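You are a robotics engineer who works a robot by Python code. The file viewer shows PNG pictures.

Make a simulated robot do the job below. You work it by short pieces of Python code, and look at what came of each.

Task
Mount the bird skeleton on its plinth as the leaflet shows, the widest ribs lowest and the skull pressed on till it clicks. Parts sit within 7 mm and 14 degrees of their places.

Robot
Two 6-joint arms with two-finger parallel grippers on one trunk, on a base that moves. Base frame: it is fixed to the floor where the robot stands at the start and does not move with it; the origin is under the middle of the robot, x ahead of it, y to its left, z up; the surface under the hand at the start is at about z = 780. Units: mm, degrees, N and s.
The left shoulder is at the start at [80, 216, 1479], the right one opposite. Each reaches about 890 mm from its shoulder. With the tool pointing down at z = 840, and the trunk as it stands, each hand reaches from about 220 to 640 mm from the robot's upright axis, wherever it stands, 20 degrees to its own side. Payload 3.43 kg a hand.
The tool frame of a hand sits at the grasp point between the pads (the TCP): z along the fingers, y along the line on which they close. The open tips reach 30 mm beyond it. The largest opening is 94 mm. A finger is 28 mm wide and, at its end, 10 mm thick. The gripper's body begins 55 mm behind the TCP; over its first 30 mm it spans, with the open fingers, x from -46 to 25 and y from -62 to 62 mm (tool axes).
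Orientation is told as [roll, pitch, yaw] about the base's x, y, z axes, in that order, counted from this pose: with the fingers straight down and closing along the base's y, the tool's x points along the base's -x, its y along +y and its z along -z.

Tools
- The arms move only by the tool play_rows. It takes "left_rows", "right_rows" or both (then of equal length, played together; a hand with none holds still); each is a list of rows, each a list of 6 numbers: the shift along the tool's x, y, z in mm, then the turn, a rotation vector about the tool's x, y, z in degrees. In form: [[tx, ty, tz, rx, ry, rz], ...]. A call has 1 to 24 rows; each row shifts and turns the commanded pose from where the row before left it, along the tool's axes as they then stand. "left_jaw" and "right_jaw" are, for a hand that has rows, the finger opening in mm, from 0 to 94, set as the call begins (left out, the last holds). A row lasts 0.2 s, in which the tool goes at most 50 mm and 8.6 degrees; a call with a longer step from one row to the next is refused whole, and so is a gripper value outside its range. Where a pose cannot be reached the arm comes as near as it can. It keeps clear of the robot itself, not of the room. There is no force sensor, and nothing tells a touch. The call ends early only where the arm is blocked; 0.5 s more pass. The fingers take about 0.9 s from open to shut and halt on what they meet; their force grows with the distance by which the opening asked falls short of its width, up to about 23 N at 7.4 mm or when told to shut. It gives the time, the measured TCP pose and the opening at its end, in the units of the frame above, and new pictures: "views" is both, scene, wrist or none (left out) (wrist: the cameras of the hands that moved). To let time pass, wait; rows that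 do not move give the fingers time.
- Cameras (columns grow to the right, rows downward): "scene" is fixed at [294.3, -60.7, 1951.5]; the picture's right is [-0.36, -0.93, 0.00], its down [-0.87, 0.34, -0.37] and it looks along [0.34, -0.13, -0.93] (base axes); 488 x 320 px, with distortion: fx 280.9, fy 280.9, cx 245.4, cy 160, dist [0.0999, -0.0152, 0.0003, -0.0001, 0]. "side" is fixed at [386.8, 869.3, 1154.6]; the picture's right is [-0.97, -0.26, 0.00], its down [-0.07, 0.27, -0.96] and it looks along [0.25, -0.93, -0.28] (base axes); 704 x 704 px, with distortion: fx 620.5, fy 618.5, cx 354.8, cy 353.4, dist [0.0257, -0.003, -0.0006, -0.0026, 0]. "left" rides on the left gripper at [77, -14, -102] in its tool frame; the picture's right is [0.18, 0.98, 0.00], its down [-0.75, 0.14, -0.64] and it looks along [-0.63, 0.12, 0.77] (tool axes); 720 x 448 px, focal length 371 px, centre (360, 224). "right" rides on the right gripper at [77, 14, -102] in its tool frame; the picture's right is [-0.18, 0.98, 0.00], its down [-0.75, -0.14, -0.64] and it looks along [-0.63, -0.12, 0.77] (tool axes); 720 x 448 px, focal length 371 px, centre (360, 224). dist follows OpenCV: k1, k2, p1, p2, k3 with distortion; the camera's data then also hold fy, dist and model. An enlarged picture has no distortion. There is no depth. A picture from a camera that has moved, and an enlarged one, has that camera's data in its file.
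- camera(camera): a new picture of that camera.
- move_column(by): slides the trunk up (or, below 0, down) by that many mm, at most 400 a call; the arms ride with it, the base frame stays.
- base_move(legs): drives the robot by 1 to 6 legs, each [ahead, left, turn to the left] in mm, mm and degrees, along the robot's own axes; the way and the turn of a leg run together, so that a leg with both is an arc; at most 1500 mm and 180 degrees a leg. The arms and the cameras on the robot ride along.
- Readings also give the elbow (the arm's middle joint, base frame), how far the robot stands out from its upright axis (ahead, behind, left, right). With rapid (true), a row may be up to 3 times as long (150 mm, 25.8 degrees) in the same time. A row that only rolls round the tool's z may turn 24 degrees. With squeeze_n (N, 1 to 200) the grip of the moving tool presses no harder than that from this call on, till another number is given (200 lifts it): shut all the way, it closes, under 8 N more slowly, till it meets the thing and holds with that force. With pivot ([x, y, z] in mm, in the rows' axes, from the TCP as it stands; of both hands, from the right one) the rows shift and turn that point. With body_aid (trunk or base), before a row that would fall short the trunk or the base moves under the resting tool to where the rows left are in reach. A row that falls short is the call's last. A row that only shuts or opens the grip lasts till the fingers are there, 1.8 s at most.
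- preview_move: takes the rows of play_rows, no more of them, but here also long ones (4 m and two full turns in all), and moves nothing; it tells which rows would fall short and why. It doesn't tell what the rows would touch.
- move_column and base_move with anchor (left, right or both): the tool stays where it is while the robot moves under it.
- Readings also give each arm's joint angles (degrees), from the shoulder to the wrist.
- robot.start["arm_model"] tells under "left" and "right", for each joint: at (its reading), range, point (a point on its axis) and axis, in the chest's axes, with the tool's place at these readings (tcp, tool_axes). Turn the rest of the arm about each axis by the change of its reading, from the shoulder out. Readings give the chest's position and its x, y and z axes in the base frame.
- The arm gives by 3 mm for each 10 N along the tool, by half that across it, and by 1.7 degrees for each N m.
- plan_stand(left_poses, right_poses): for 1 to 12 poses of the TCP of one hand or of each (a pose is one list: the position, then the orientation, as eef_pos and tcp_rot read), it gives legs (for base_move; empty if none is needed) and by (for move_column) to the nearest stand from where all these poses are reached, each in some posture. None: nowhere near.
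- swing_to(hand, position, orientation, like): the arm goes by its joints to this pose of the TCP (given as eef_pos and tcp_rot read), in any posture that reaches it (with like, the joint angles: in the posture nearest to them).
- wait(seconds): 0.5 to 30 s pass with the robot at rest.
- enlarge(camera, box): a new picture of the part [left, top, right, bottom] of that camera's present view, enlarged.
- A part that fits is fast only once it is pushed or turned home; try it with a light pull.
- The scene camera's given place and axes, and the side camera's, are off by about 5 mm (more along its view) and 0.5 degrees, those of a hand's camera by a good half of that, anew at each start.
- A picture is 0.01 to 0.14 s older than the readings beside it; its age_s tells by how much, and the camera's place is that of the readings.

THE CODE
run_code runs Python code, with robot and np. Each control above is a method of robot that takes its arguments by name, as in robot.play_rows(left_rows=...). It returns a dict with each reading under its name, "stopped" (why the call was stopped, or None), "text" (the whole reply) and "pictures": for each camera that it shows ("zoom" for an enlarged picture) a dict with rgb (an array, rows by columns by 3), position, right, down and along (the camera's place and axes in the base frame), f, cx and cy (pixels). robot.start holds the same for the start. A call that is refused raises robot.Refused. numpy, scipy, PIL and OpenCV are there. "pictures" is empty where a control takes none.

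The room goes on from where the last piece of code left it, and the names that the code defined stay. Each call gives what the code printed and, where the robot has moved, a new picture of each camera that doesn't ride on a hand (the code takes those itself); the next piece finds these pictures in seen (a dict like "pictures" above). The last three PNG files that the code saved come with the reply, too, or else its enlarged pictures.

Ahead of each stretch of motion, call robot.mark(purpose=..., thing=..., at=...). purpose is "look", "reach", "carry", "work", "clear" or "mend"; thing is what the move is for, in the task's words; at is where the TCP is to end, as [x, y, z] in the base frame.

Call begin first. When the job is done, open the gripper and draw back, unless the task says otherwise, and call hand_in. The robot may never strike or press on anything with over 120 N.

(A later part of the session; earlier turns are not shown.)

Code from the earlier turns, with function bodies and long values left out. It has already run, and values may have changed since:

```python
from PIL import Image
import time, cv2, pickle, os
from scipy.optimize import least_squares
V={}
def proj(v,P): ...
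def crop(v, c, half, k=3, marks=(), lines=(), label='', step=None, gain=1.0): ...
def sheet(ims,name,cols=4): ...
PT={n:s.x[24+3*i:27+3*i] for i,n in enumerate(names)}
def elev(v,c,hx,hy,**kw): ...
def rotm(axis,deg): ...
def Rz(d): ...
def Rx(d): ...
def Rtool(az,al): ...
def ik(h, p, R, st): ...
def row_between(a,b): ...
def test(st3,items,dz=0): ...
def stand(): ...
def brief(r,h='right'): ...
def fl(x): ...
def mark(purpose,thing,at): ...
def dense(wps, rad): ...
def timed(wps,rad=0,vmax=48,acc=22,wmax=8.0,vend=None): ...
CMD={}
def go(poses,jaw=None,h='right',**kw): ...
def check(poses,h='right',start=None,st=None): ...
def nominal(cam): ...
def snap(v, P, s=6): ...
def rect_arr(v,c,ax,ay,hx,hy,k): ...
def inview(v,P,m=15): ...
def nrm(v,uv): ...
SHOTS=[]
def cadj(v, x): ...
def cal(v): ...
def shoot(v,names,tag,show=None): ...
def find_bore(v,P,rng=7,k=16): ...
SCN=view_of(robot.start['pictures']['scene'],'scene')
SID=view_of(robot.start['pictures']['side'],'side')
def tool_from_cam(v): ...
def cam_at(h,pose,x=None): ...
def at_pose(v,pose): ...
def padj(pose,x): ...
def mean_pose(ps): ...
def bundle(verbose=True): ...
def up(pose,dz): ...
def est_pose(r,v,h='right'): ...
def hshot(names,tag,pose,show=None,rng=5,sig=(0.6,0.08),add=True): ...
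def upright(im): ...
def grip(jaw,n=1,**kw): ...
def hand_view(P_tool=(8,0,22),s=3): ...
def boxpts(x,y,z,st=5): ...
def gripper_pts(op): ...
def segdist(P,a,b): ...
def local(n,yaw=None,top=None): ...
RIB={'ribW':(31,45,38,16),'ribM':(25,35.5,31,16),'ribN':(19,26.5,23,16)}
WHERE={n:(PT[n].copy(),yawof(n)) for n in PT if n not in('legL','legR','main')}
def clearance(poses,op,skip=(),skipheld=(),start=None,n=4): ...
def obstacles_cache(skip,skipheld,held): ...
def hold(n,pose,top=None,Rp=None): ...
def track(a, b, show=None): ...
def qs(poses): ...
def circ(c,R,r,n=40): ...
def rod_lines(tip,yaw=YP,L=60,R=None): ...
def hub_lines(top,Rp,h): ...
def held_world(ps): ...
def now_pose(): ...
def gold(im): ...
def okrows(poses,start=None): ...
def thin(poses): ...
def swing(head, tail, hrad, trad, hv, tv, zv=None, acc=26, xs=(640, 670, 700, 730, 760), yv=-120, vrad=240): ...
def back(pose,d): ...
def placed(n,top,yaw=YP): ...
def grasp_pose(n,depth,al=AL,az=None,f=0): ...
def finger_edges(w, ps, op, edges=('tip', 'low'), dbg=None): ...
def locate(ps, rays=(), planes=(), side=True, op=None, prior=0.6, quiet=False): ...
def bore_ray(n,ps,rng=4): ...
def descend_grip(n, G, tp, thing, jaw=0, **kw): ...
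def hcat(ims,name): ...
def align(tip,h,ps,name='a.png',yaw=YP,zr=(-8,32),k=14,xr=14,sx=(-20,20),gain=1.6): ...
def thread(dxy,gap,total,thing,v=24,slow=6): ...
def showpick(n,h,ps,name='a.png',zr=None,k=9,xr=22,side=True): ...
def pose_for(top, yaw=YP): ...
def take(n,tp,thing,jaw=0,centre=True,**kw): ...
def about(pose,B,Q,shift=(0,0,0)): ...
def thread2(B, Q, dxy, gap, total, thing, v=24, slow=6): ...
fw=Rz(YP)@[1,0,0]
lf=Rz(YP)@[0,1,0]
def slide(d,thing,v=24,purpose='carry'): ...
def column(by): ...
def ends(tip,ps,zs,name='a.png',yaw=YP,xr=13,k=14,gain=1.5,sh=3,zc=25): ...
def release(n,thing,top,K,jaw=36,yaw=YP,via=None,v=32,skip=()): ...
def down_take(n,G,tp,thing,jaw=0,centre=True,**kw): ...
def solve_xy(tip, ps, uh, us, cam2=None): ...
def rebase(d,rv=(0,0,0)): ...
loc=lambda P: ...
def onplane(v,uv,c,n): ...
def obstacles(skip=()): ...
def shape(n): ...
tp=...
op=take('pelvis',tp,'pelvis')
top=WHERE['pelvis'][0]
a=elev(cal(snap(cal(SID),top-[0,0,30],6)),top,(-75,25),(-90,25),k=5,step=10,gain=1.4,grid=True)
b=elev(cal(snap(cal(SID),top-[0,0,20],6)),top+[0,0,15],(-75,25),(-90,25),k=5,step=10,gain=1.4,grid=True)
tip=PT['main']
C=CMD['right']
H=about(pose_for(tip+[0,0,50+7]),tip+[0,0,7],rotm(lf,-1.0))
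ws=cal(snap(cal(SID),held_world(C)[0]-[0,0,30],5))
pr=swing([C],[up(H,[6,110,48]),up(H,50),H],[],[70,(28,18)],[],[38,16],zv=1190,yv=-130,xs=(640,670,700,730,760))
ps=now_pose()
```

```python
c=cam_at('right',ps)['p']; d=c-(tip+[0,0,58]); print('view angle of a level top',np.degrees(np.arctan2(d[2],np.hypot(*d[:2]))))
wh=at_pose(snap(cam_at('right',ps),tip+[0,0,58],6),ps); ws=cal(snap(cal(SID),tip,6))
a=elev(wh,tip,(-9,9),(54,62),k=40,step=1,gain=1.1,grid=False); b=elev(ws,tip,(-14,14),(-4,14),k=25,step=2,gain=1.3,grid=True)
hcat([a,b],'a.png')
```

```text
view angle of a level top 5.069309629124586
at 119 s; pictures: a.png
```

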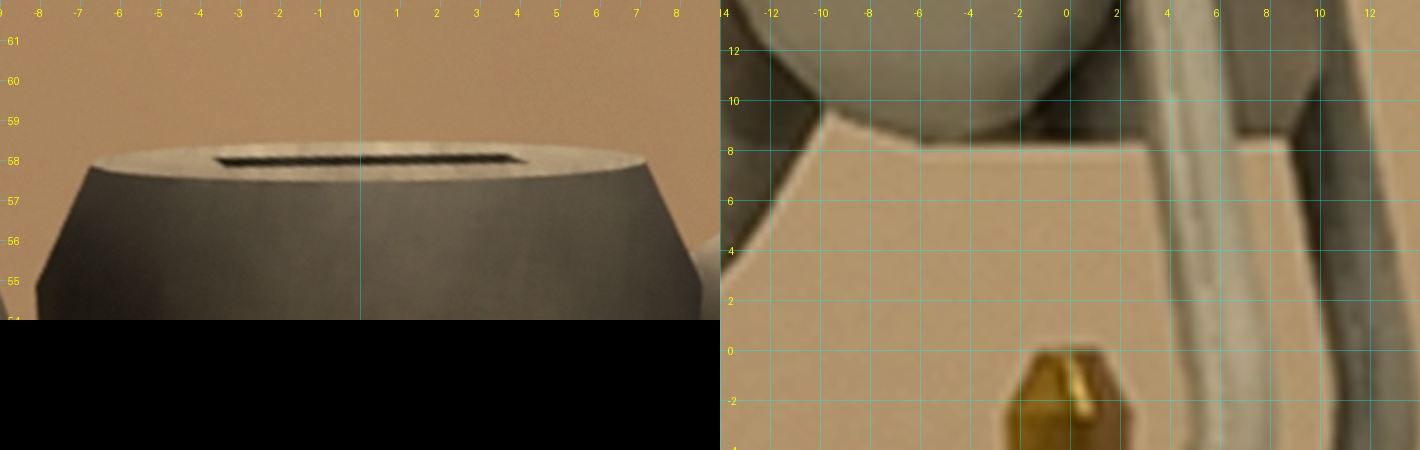

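```python
thread2(tip+[-1.3,0,8.3],rotm(lf,-1.05)@rotm(fw,0.25),solve_xy(tip,ps,0.8,1.4),8.3,8.3+16,'pelvis')
ps=now_pose(); ends(tip,ps,((-26,0),(14,40)),zc=0,xr=14,k=13)
```

```text
shift [1.38 0.41]
t 120.6 stop None | right [456.8, -493.0, 1165.9] [0.0, -49.2, -10.4] open 28.5 q [94.9, 20.3, 0.0, 101.1, 44.7, -95.5, -52.4] chest [70.6, 160.6, 1492.6]
   err [-0.17 -1.27  1.25] [-0.27 -0.1  -0.1 ]
  reading [-0.17 -1.27  1.25] camera [-0.29 -0.15  1.88] rot [-0.27 -0.1  -0.1 ] [-0.25 -0.08 -0.02]
at 121 s; pictures: scene, side, a.png
```

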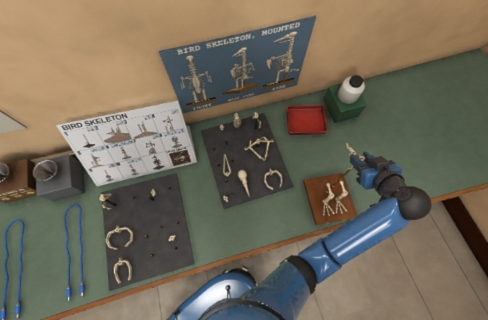

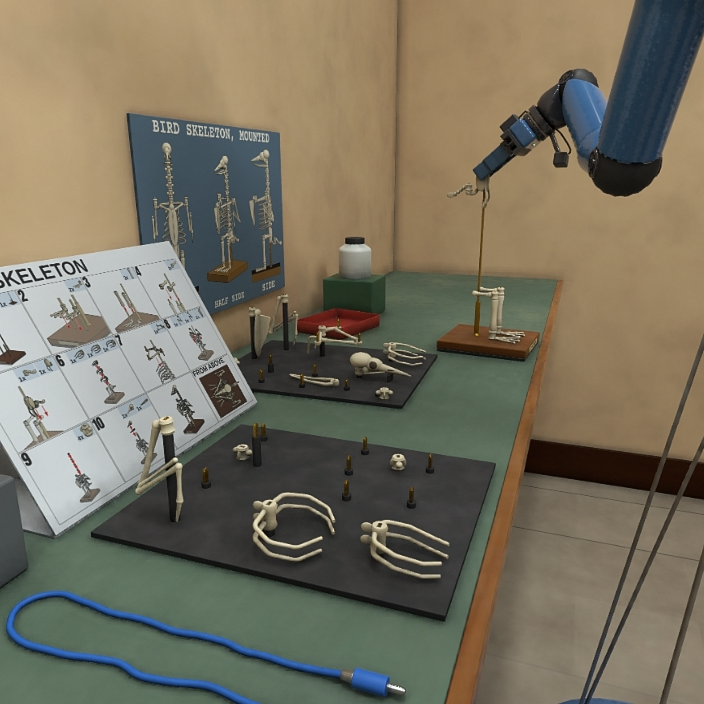

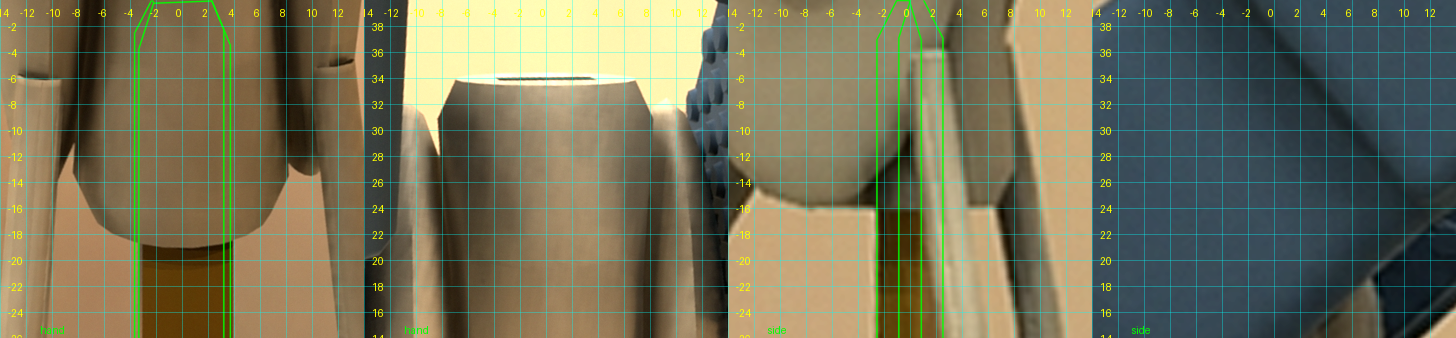

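```python
rebase([-0.2,-0.5,1.2],[-0.12,-0.03,0])
slide(222.5,'pelvis',v=26)
ps=now_pose(); b0=np.r_[tip[:2],878.7]
hcat([upright(Image.fromarray(hand_view(s=2)['rgb'])),elev(cal(snap(cal(SID),b0+[0,0,20],6)),b0,(-85,60),(-30,75),k=5,step=10,gain=1.4,grid=True)],'a.png')
```

```text
t 123.3 stop None | right [456.6, -492.3, 943.8] [0.0, -49.2, -10.4] open 28.5 q [94.9, 16.9, 0.0, 65.4, 49.0, -68.0, -81.0] chest [70.5, 160.5, 1492.5]
   err [-0.17 -0.07  0.45] [-0.15 -0.07 -0.1 ]
  reading [-0.17 -0.07  0.45] camera [0.9  0.19 0.15] rot [-0.15 -0.07 -0.1 ] [-0.1  -0.15 -0.05]
at 123 s; pictures: scene, side, a.png
```

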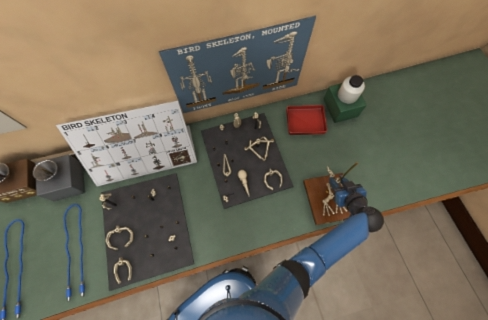

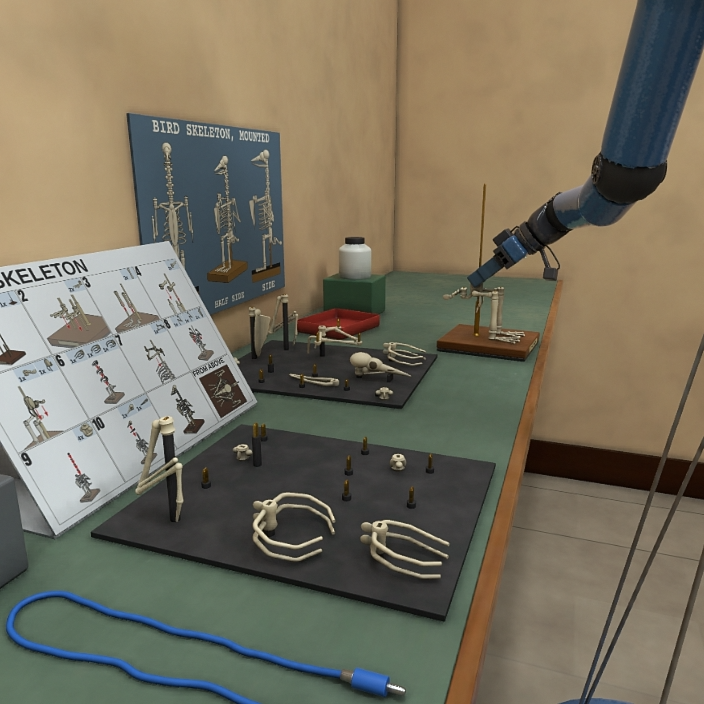

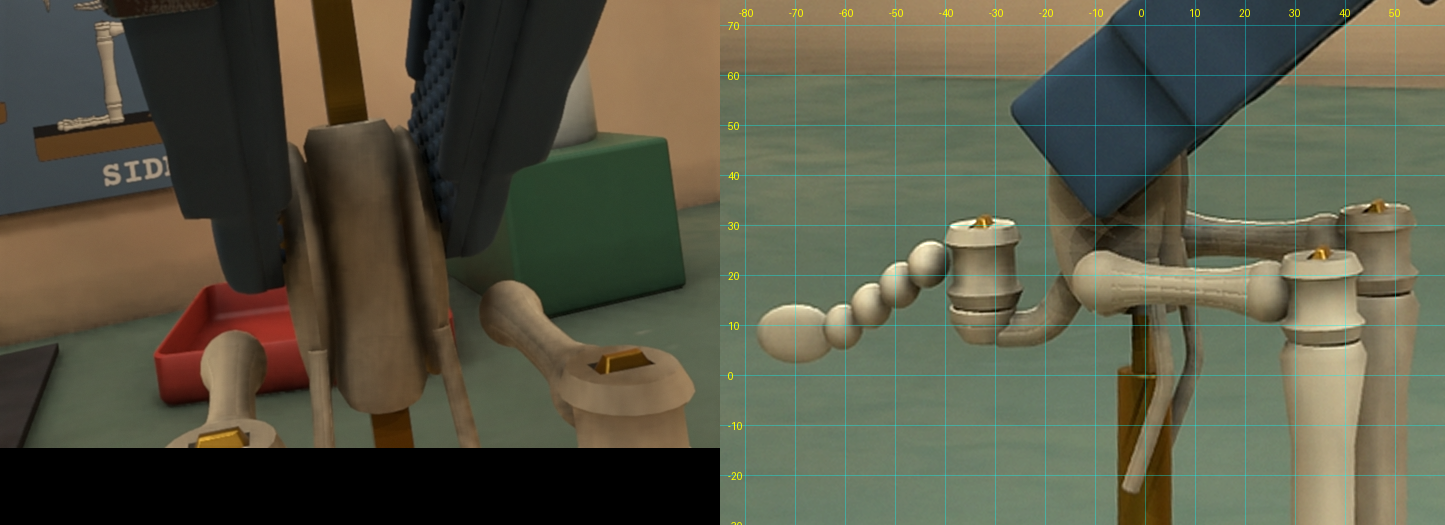

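```python
C=CMD['right']; K=up(back(C,52),[0,0,22]); release('pelvis','pelvis',np.r_[PT['main'][:2],928.7],K,jaw=40)
a=elev(cal(snap(cal(SID),b0+[0,0,20],6)),b0,(-85,60),(-30,75),k=5,step=10,gain=1.4,grid=True); a.save('a.png')
top=WHERE['ribW'][0]; ws=cal(snap(cal(SID),top+[-28,0,-18],6)); wc=cal(snap(cal(SCN),top+[-28,0,-18],6))
L0=at_pose(V['left0'],[s for s in SHOTS if s['tag']=='left0'][0]['pose'])
def rib_pts(w,z0=-7): return np.array([(1,7,z0),(-1,w[0],z0-1),(-25,w[1],z0-5),(-51,w[2],z0-9),(-67,w[3],z0-12)],float)
def rib_lines(n,Pp,dz=-15.3):
    top,yaw=WHERE[n]; return [top+(Pp*[1,s,1]+[0,0,z])@Rz(yaw).T for s in(1,-1) for z in(0,dz)]
RP=rib_pts(RIB['ribW'])
def show_rib(n,Pp,views,name):
    top=WHERE[n][0]+[-26,0,-16]; ims=[]
    for v in views:
        sc=v['f']/((top-v['p'])@v['R'][2]); ims.append(crop(v,proj(v,top),(58*sc,48*sc),k=5/sc,lines=[proj(v,l) for l in rib_lines(n,Pp)],step=50 if sc>3 else 20))
    hcat(ims,name)
V['sideW'],V['scW']=ws,wc; show_rib('ribW',RP,[ws,wc,L0],'b.png')
```

```text
clear: [('finger', 'thigh2', 3.9), ('finger', 'thigh1', 3.9), ('finger', 'pelvis', 6.0), ('finger', 'main', 16.4), ('body', 'main', 18.4)]
t 125.8 stop None | right [419.1, -484.9, 1000.0] [0.1, -49.1, -10.5] open 40.4 q [99.5, 13.0, 0.0, 81.1, 47.1, -79.5, -75.0] chest [70.7, 160.6, 1492.5]
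   err [1.02 0.38 0.61] [-0.07  0.01 -0.13]
at 126 s; pictures: scene, side, a.png, b.png
```

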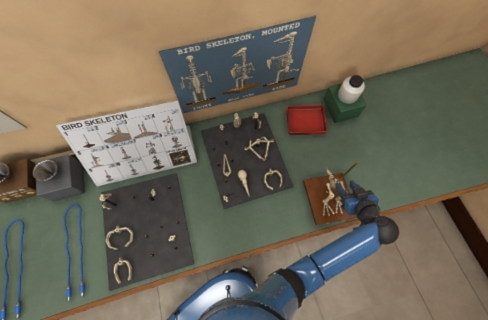

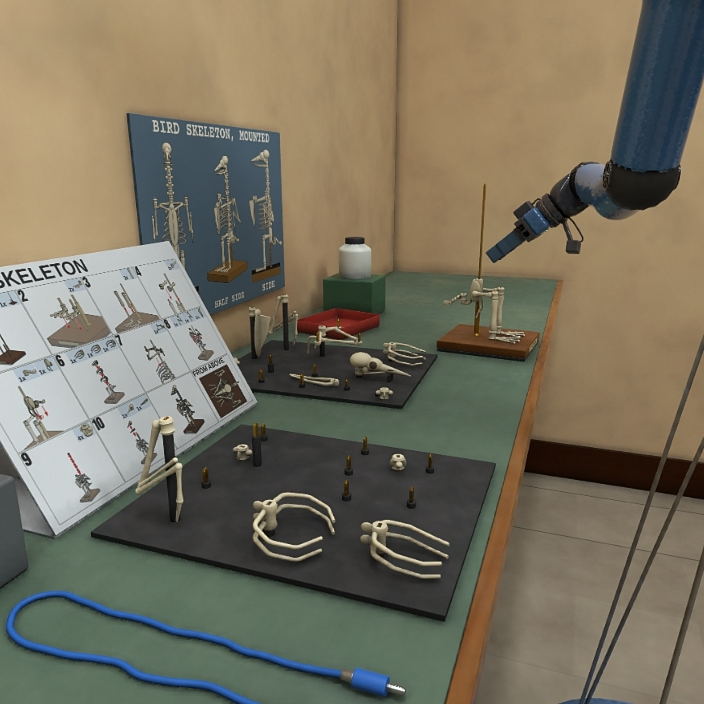

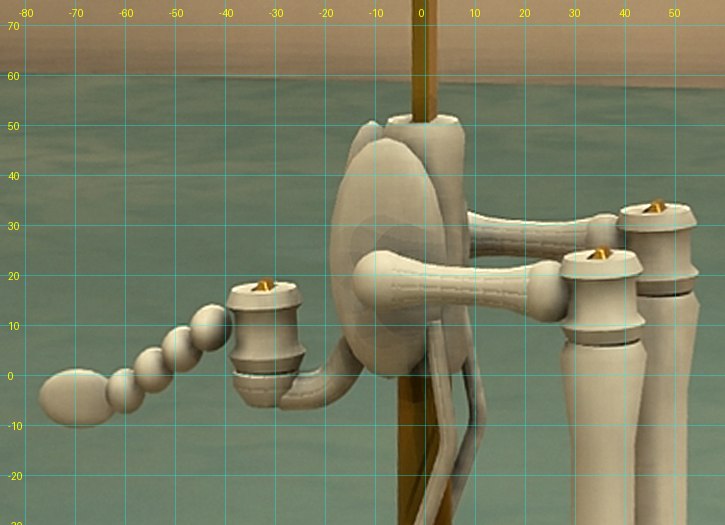

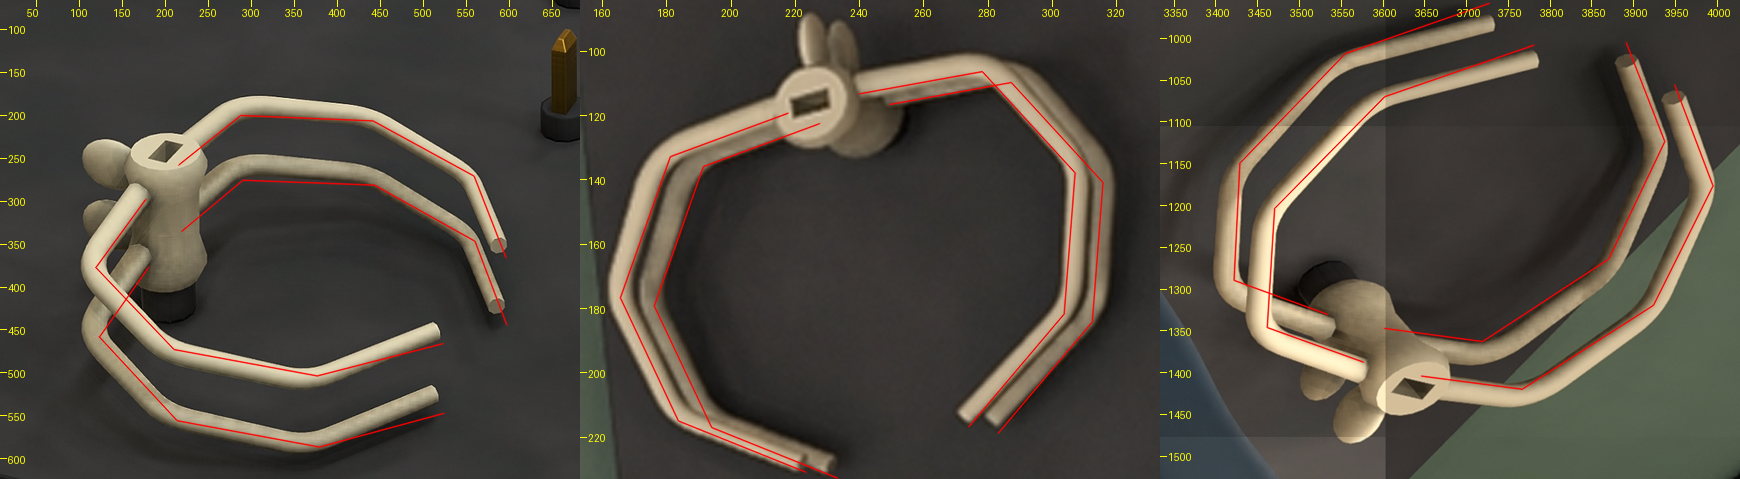

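```python
def bone_dark(v):
    f=v['rgb'].astype(np.float32); return cv2.GaussianBlur(f[...,0]-0.6*f[...,2],(0,0),0.7)
def tube_obs(v,segs,rad=2.2,rng=4.,score=None,ts=(.25,.4,.5,.6,.75)):
    # centres of tubes seen against a darker ground: (segment index, t, image point, normal, px per mm)
    g=bone_dark(v) if score is None else score; out=[]; H_,W_=g.shape
    for i,(a,b) in enumerate(segs):
        ua,ub=proj(v,a),proj(v,b); t_=ub-ua
        sc=v['f']/(((a+b)/2-v['p'])@v['R'][2])
        if np.linalg.norm(t_)<6*sc: continue
        t_/=np.linalg.norm(t_); n=np.array([-t_[1],t_[0]]); s=np.arange(-rng-rad-1.5,rng+rad+1.5,.05)
        for t in ts:
            u=proj(v,a+t*(b-a)); Gd=(u+s[:,None]*n*sc-.5).astype(np.float32)
            if Gd.min()<4 or Gd[:,0].max()>W_-5 or Gd[:,1].max()>H_-5: continue
            p=cv2.remap(g,Gd[None,:,0],Gd[None,:,1],cv2.INTER_LINEAR)[0]; lo,hi=np.percentile(p,10),np.percentile(p,95)
            if hi-lo<15: continue
            m=np.r_[False,p>lo+.35*(hi-lo),False]; e=np.where(np.diff(m.astype(int)))[0]; c=[]
            for i0,i1 in zip(e[::2],e[1::2]):
                if i0>0 and i1<len(s) and abs((s[i1-1]-s[i0])-2*rad)<.9: c.append((s[i0]+s[i1-1])/2)
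            if c:
                c=min(c,key=abs)
                if abs(c)<rng: out.append((i,t,u+c*n*sc,n,sc))
    return out
def rib_segs(Pp,dz,top,Rp):
    return [(top+Rp@(a*[1,s,1]+[0,0,z]),top+Rp@(b*[1,s,1]+[0,0,z])) for s in(1,-1) for z in(0,dz) for a,b in zip(Pp,Pp[1:])]
def fit_rib(n,Pp,views):
    top,yaw=WHERE[n]; x=np.r_[Pp.ravel(),-15.3,yaw,0]; x0=x.copy()
    sg=lambda x: rib_segs(x[:15].reshape(5,3),x[15],top,Rz(x[16])@Rx(x[17]))
    for it,rng in enumerate((4,3,2,1.5)):
        ob=[(v,tube_obs(v,sg(x),rng=rng)) for v in views]
        def f(x):
            S_=sg(x); return np.r_[[(proj(v,S_[i][0]+t*(S_[i][1]-S_[i][0]))-u)@nn/sc for v,o in ob for i,t,u,nn,sc in o],(x-x0)*.02]
        s=least_squares(f,x,loss='soft_l1',f_scale=.2); x=s.x
    print(n,[len(o) for v,o in ob],'rms',np.sqrt(np.mean(s.fun**2))); Pp=x[:15].reshape(5,3); print(Pp,x[15:]); d=np.diff(Pp,axis=0); print('segment bearings',np.degrees(np.arctan2(d[:,1],-d[:,0])))
    return Pp,x[15],x[16]
RIBFIT={}
RIBFIT['ribW']=fit_rib('ribW',RP,[V['sideW'],V['scW'],L0])
top=WHERE['ribN'][0]; RIBFIT['ribN']=fit_rib('ribN',rib_pts(RIB['ribN']),[cal(snap(cal(SID),top+[-28,0,-18],6)),cal(snap(cal(SCN),top+[-28,0,-18],6)),L0])
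R0v=at_pose(V['right0'],[s for s in SHOTS if s['tag']=='right0'][0]['pose'])
top=WHERE['ribM'][0]; RIBFIT['ribM']=fit_rib('ribM',rib_pts(RIB['ribM']),[cal(snap(cal(SID),top+[-28,0,-18],6)),cal(snap(cal(SCN),top+[-28,0,-18],6)),R0v])
show_rib('ribW',RIBFIT['ribW'][0],[V['sideW'],V['scW'],L0],'b.png')
```

```text
ribW [65, 14, 59] rms 0.18400502675772876
[[  2.63   7.18  -5.81]
 [  0.29  33.52  -6.71]
 [-23.41  46.02 -11.5 ]
 [-49.08  39.05 -16.74]
 [-65.55  15.01 -16.26]] [-14.02  -5.27  -0.22]
segment bearings [ 84.92  27.81 -15.19 -55.59]
ribN [31, 26, 15] rms 0.12160373394945741
[[  2.98   7.21  -6.38]
 [  1.56  18.44  -6.14]
 [-23.26  25.9  -11.64]
 [-49.6   22.18 -16.64]
 [-66.74  15.42 -16.59]] [-14.05  -5.34  -0.39]
segment bearings [ 82.79  16.73  -8.05 -21.5 ]
ribM [25, 11, 52] rms 0.19551786236392502
[[  2.55   7.31  -5.44]
 [ -0.17  26.09  -6.56]
 [-24.41  36.4  -11.93]
 [-50.12  29.73 -16.54]
 [-66.21  15.13 -16.23]] [-13.64  -3.04  -0.17]
segment bearings [ 81.77  23.04 -14.55 -42.23]
at 126 s; pictures: b.png
```

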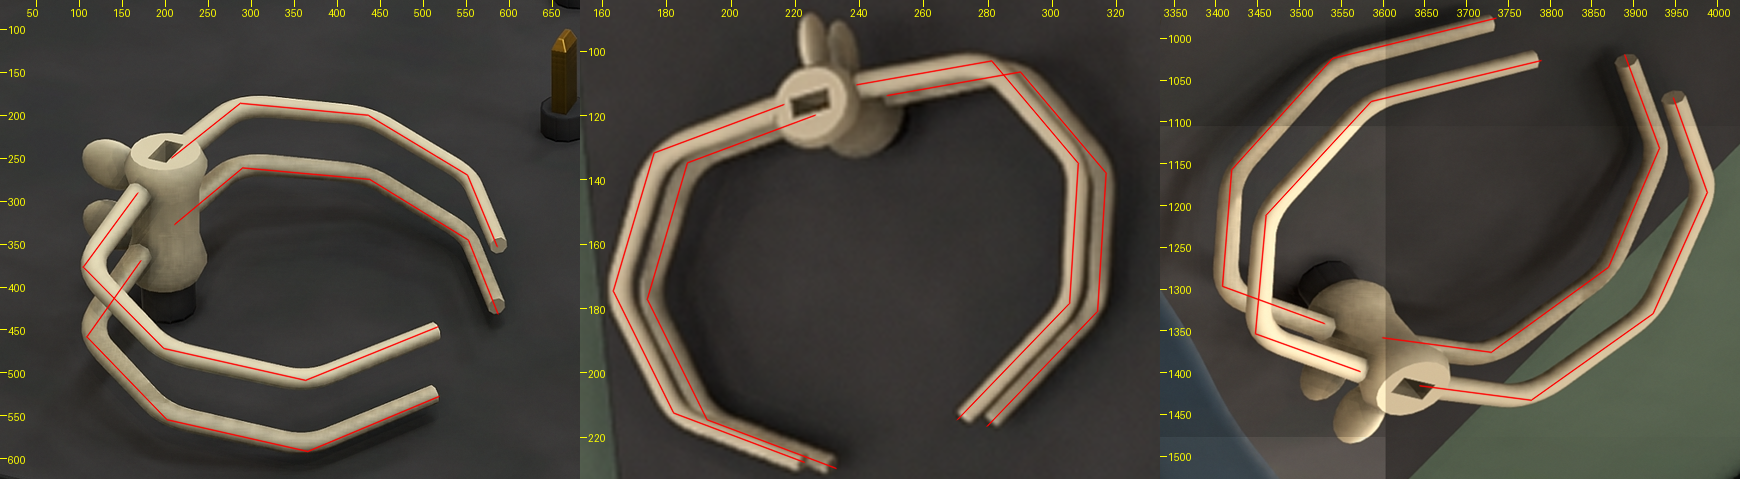

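```python
_shape2=shape
def shape(n):
    if n in RIBFIT:
        Pp,dz,_=RIBFIT[n]
        return [((0,0,-8.3),(0,0,-22.3),8.5),((0,0,-4),(0,0,-4),7),((13,0,-2),(13,0,-20),5)]+[(tuple(a),tuple(b),2.2) for a,b in rib_segs(Pp,dz,np.zeros(3),np.eye(3))]
    return _shape2(n)
for n in RIBFIT: WHERE[n]=(WHERE[n][0],RIBFIT[n][2])
top,yaw=WHERE['ribW']; R=Rtool(yaw,45); apex=top+Rz(yaw)@[4.3,0,-13.0]
G=(apex-R@[-14,0,30.],R); H=back(G,30); H2=up(H,37)
K=CMD['right']
pr=swing([K,up(K,[0,100,5])],[up(H2,[0,0,35]),H2],[70],[(90,25)],[49],[26],zv=985,yv=-130)
clearance(pr+[H,G],32); s3=stand(); print(len(pr),ik('right',*G,(*s3[:3],s3[3]-37))['D'])
```

```text
via 700 rows 23
  clear: [('finger', 'ribW', 0.1), ('finger', 'mat', 3.9), ('cam', 'ribN', 5.7), ('finger', 'post ribW', 12.0), ('finger', 'main', 15.6)]
23 664.2400497923885
at 126 s; pictures: scene, side
```

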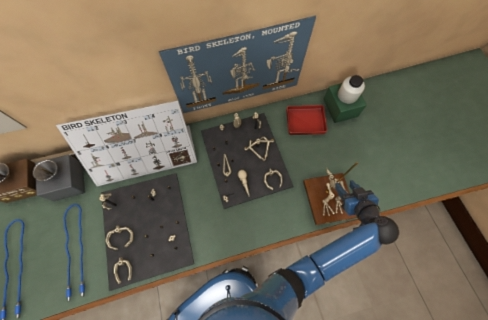

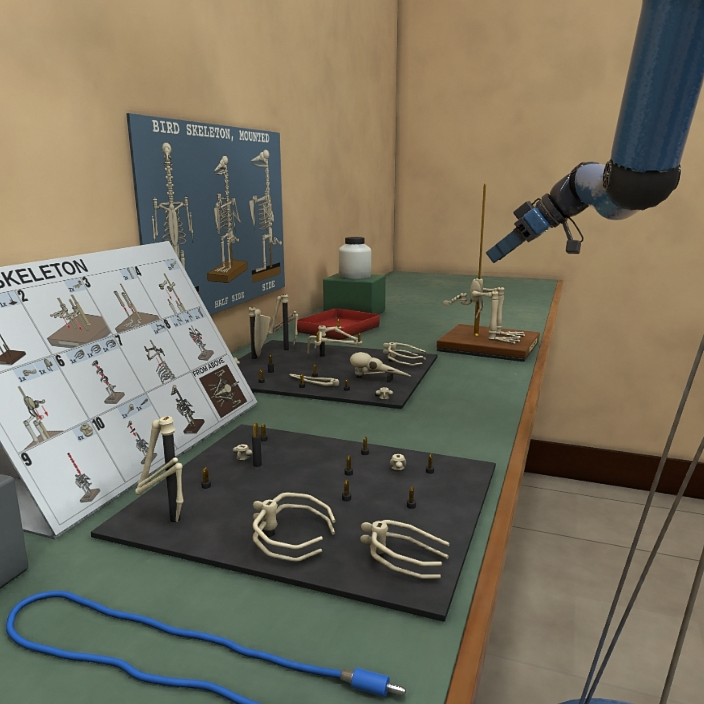

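```python
mark('reach','widest ribs',G[0]); r=go(pr,jaw=28); column(-37); ps=now_pose(); tp=locate(ps,bore_ray('ribW',ps)); showpick('ribW',30.6,tp,k=11,xr=30)
```

```text
t 130.8 stop None | right [569.4, 345.4, 880.0] [-0.1, -45.2, -5.5] open 28.3 q [-43.7, 18.1, 0.0, 53.8, -48.2, -60.6, 86.7] chest [70.8, 161.3, 1492.6]
   err [ 1.11  1.39 -0.49] [-0.09 -0.19 -0.3 ]
t 131.9 stop None | right [568.2, 343.7, 843.8] [-0.1, -45.1, -5.2] open 28.3 q [-43.7, 18.2, 0.0, 52.8, -48.4, -60.0, 87.2] chest [70.5, 159.5, 1459.1]
   err [-0.09 -0.31  0.31] [-0.08 -0.09  0.  ]
  reading [-0.09 -0.31  0.31] camera [-0.55 -0.65  1.01] rot [-0.08 -0.09  0.  ] [-0.07 -0.11 -0.14]
  bore ribW [-0.05  0.26  0.  ] -4.6 [7.52 4.62] 0.05
  side edges [('tip', 0.1, 0.06), ('low', 0.05, 0.12)]
  located: from estimate [ 0.09 -0.23 -0.06] from command [-0.12 -0.55  0.38] misfit 0.4
at 132 s; pictures: scene, side, a.png
```

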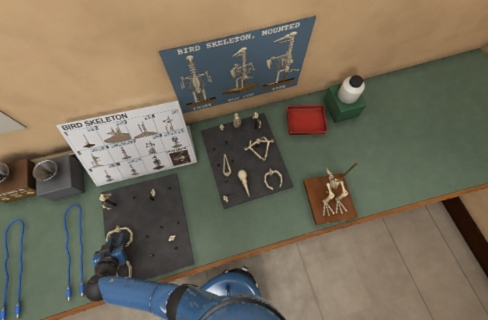

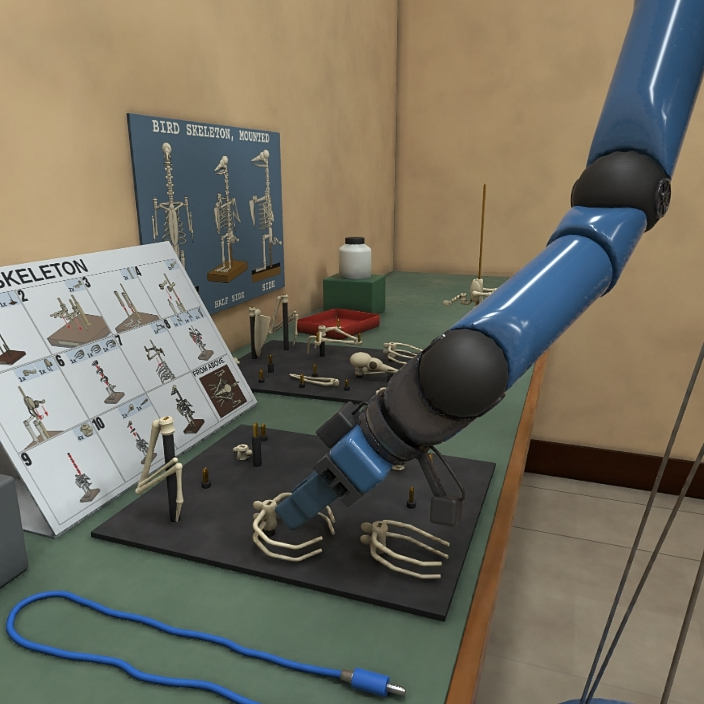

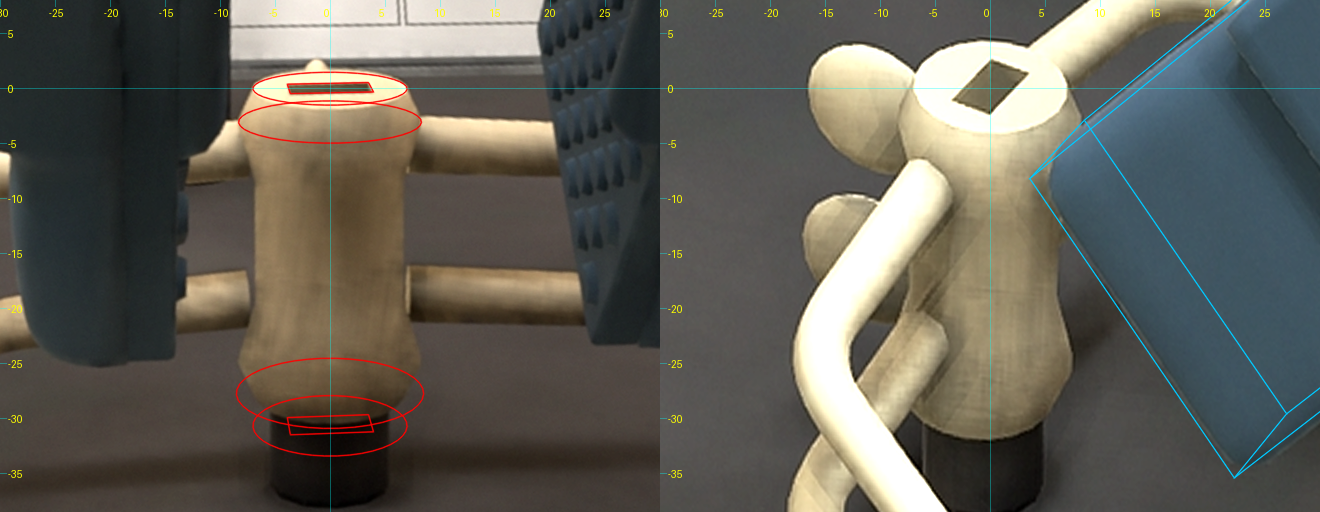

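```python
off=tp[0]-CMD['right'][0]; C=CMD['right']; G=(top+Rz(yaw)@[4.0,0,-13.0]-R@[-14,0,30.],R); T=(G[0]-off,R)
mark('reach','widest ribs',G[0]); go(timed([C,back(T,16),T],rad=8,vmax=13,acc=7))
a=hand_view(); s1=elev(cal(snap(cal(SID),top+[-10,0,-15],6)),top,(-25,45),(-50,10),k=7,step=5,gain=1.3)
op=take('ribW',G,'widest ribs'); b=post=hand_view(); s2=elev(cal(snap(cal(SID),top+[-10,0,-15],6)),top,(-25,45),(-50,10),k=7,step=5,gain=1.3)
sheet([upright(Image.fromarray(x['rgb'])) for x in (a,b)]+[s1,s2],'a.png',2)
```

```text
t 133.4 stop None | right [588.7, 342.3, 822.0] [-0.1, -45.1, -5.4] open 28.3 q [-41.3, 22.9, 0.0, 41.6, -51.6, -54.1, 91.4] chest [71.0, 160.2, 1455.6]
   err [-0.54 -0.33  0.1 ] [-0.08 -0.09 -0.2 ]
t 134.1 stop None | right [588.9, 342.6, 821.7] [-0.1, -45.1, -5.4] open 14.6 q [-41.3, 23.0, 0.0, 41.4, -51.7, -54.0, 91.6] chest [71.1, 160.3, 1455.6]
   err [-0.34 -0.03 -0.2 ] [-0.08 -0.09 -0.2 ]
held ribW [-20.36  -0.    17.98]
at 134 s; pictures: scene, side, a.png
```

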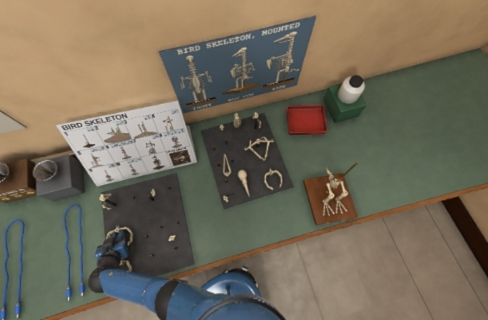

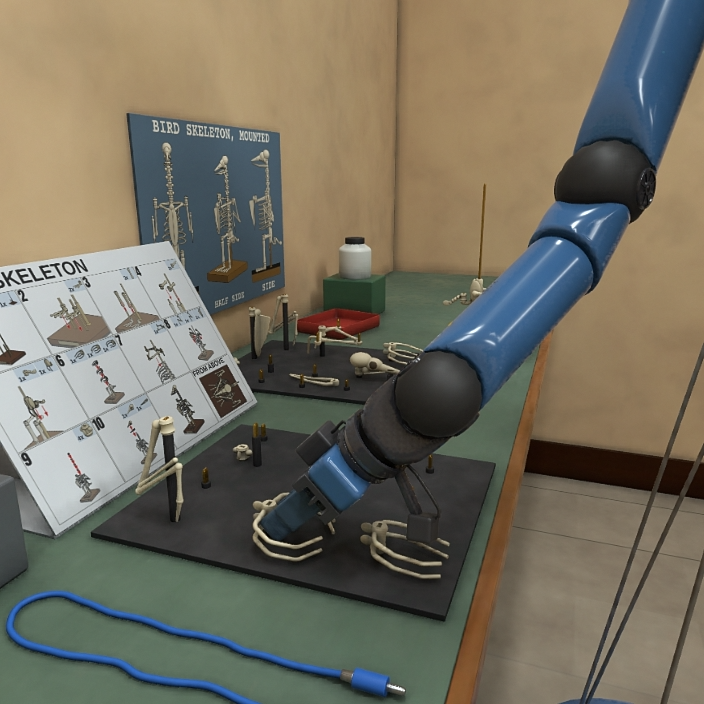

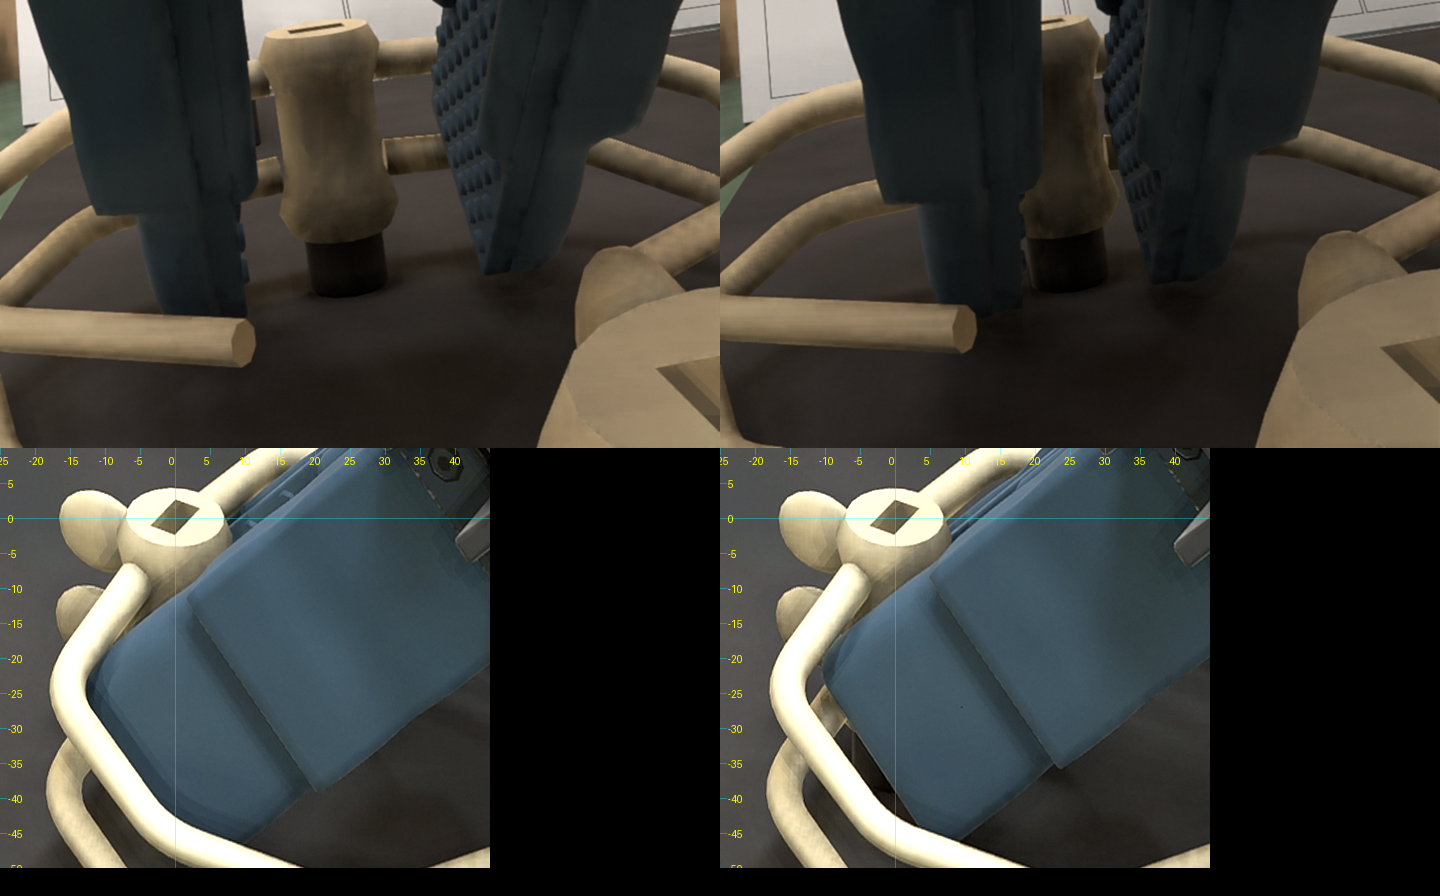

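```python
C=CMD['right']; mark('carry','widest ribs',C[0]+[0,0,22]); go(timed([C,up(C,22)],vmax=12,acc=8))
b=hand_view(); sheet([upright(Image.fromarray(x['rgb'])) for x in (post,b)],'a.png',2); post=b
```

```text
t 135.2 stop None | right [588.7, 342.2, 843.3] [0.0, -45.0, -5.2] open 14.6 q [-41.3, 20.0, 0.0, 50.8, -48.3, -58.1, 85.6] chest [71.1, 160.4, 1455.6]
   err [-0.54 -0.43 -0.6 ] [ 0.   -0.    0.07]
at 135 s; pictures: scene, side, a.png
```

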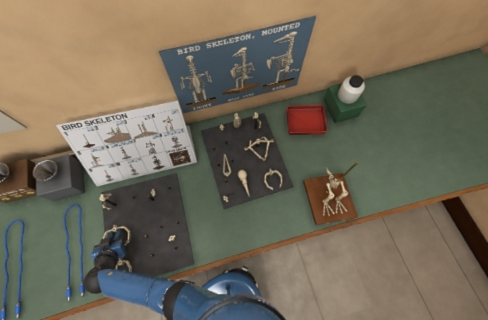

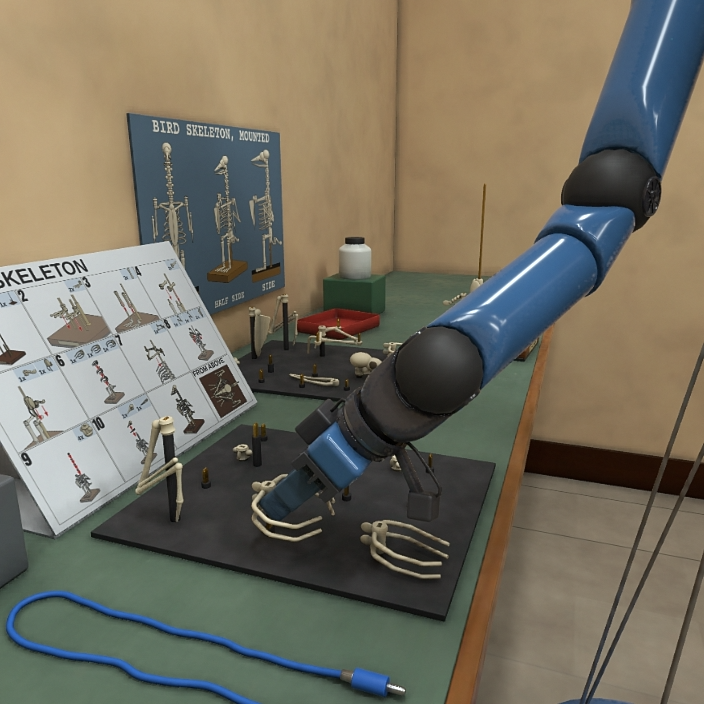

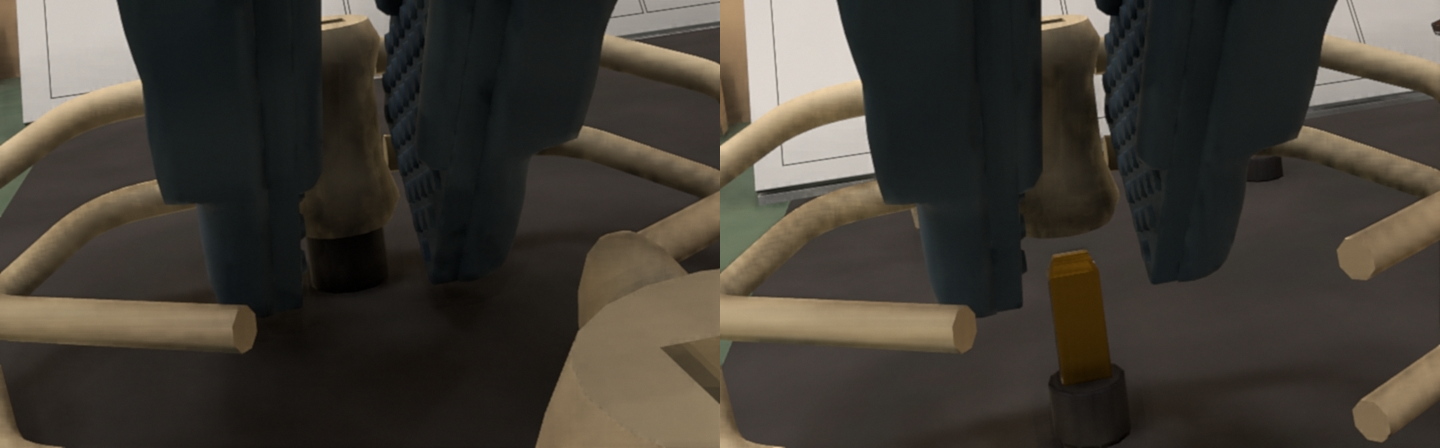

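```python
def run(pr,jaw=None):
    if len(pr)<=24: return go(pr,jaw=jaw)
    k=max(3,len(pr)-20); a=timed([CMD['right']]+pr[:k],rad=30,vmax=49,acc=26); b=timed(pr[k-1:],rad=30,vmax=[max(np.linalg.norm(q[0]-p[0]),12) for p,q in zip(pr[k-1:],pr[k:])],acc=26)
    print('split',len(a),len(b)); go(a,jaw=jaw); return go(b)
tip=PT['main']; C=CMD['right']; H=pose_for(tip+[0,0,28+7])
pr=swing([C,up(C,[10,-10,70])],[up(H,[12,110,20]),up(H,20),H],[(50,80)],[70,(30,12)],[49],[42,18],zv=1140,yv=-130,xs=(640,670,700,730,760),acc=30)
clearance(pr,op,skipheld=('ribW',))
if pr:
    mark('carry','widest ribs',H[0]); r=run(pr); ps=now_pose()
    tp,e,wh,ws=align(tip,28,ps,sx=(-20,30),zr=(-8,40),k=13)
    sheet([upright(Image.fromarray(x['rgb'])) for x in (post,hand_view())],'b.png',2)
```

```text
via 640 rows 23
  clear: [('held', 'main', 3.7), ('finger', 'post ribW', 12.9), ('finger', 'main', 13.1)]
t 140.2 stop None | right [441.2, -488.8, 1165.1] [-0.1, -45.1, -10.3] open 14.6 q [95.6, 23.5, 0.0, 105.6, 42.7, -104.0, -48.1] chest [71.1, 160.5, 1455.6]
   err [2.26 0.05 1.71] [-0.09 -0.09  0.03]
  reading [2.26 0.05 1.71] camera [3.1  0.53 1.69] rot [-0.09 -0.09  0.03] [-0.05 -0.06  0.05]
  side edges [('tip', -1.25, 0.97), ('low', 1.17, 1.66)]
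  located: from estimate [-0.51 -0.19  0.16] from command [1.28 0.01 1.3 ] misfit 1.0
  bottom of the bore from the tip [ 1.3  -0.    8.32] tilt [-0.05  0.05]
at 140 s; pictures: scene, side, a.png, b.png
```

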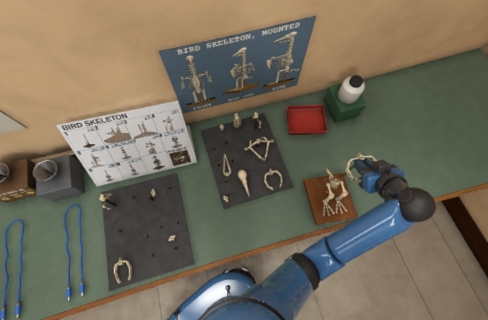

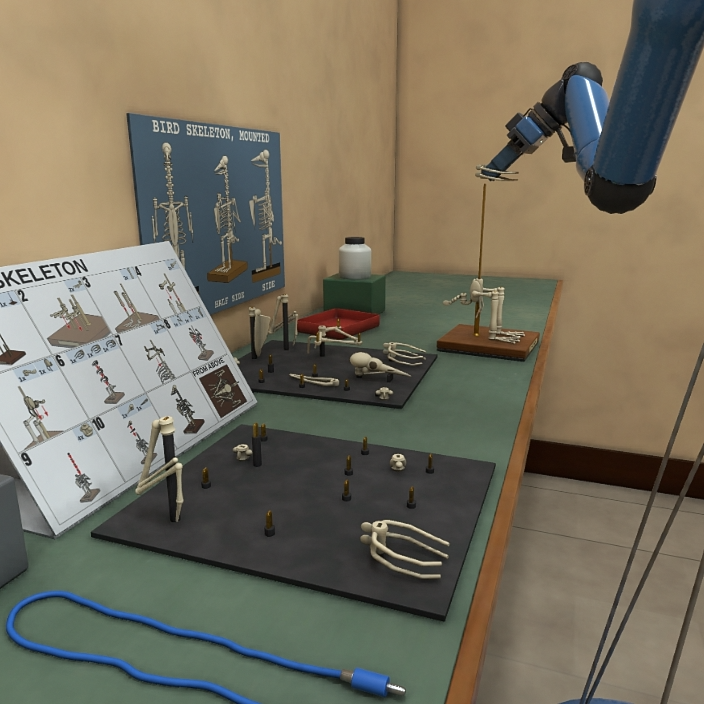

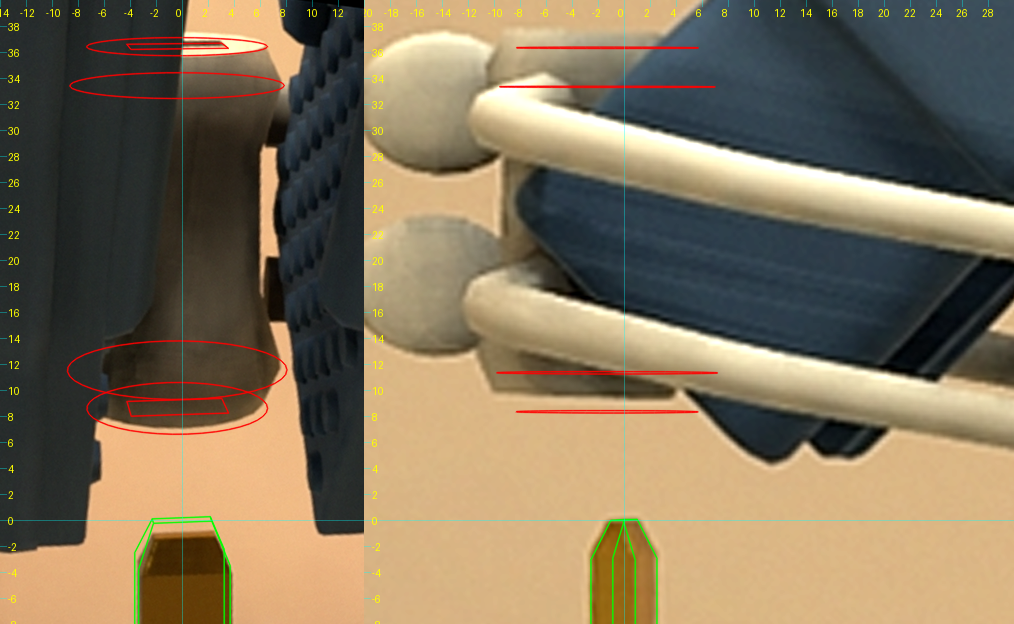

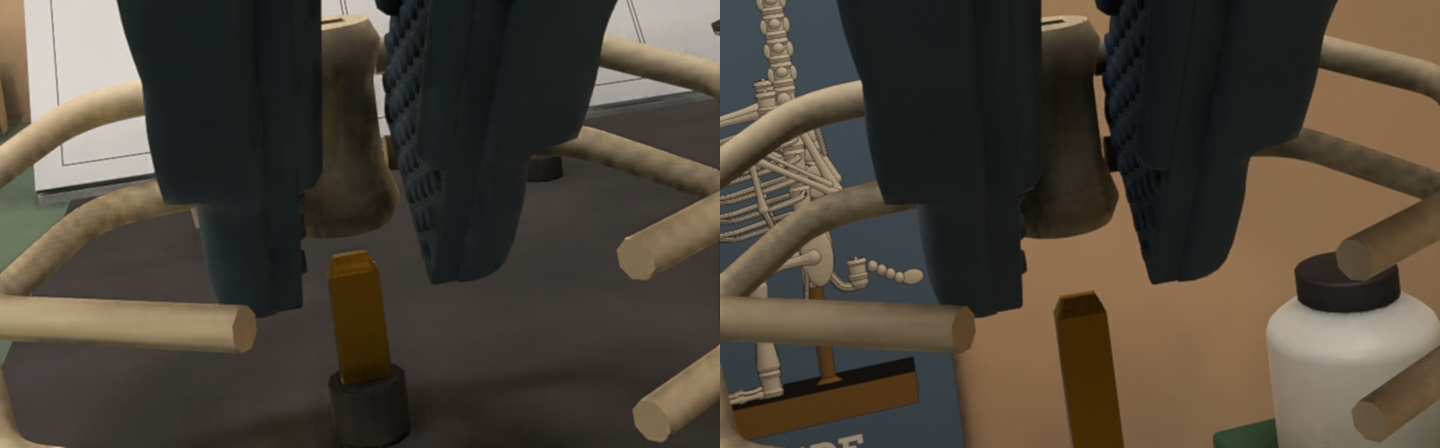

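```python
thread2(tip+[3,0,9.65],rotm(lf,1.8),solve_xy(tip,ps,-0.7,-3.05),9.65,9.65+12,'widest ribs')
ps=now_pose(); ends(tip,ps,((-20,20),),zc=0,xr=20,k=11)
```

```text
shift [-3.07  0.19]
t 142.2 stop None | right [439.0, -488.6, 1143.7] [-0.1, -43.0, -10.2] open 14.6 q [95.3, 22.4, 0.0, 104.0, 40.5, -103.2, -50.1] chest [70.9, 159.0, 1456.5]
   err [2.39 0.19 1.02] [-0.04  0.21  0.13]
  reading [2.39 0.19 1.02] camera [ 1.2  -0.79  1.44] rot [-0.04  0.21  0.13] [-0.15  0.2   0.03]
at 142 s; pictures: scene, side, a.png
```

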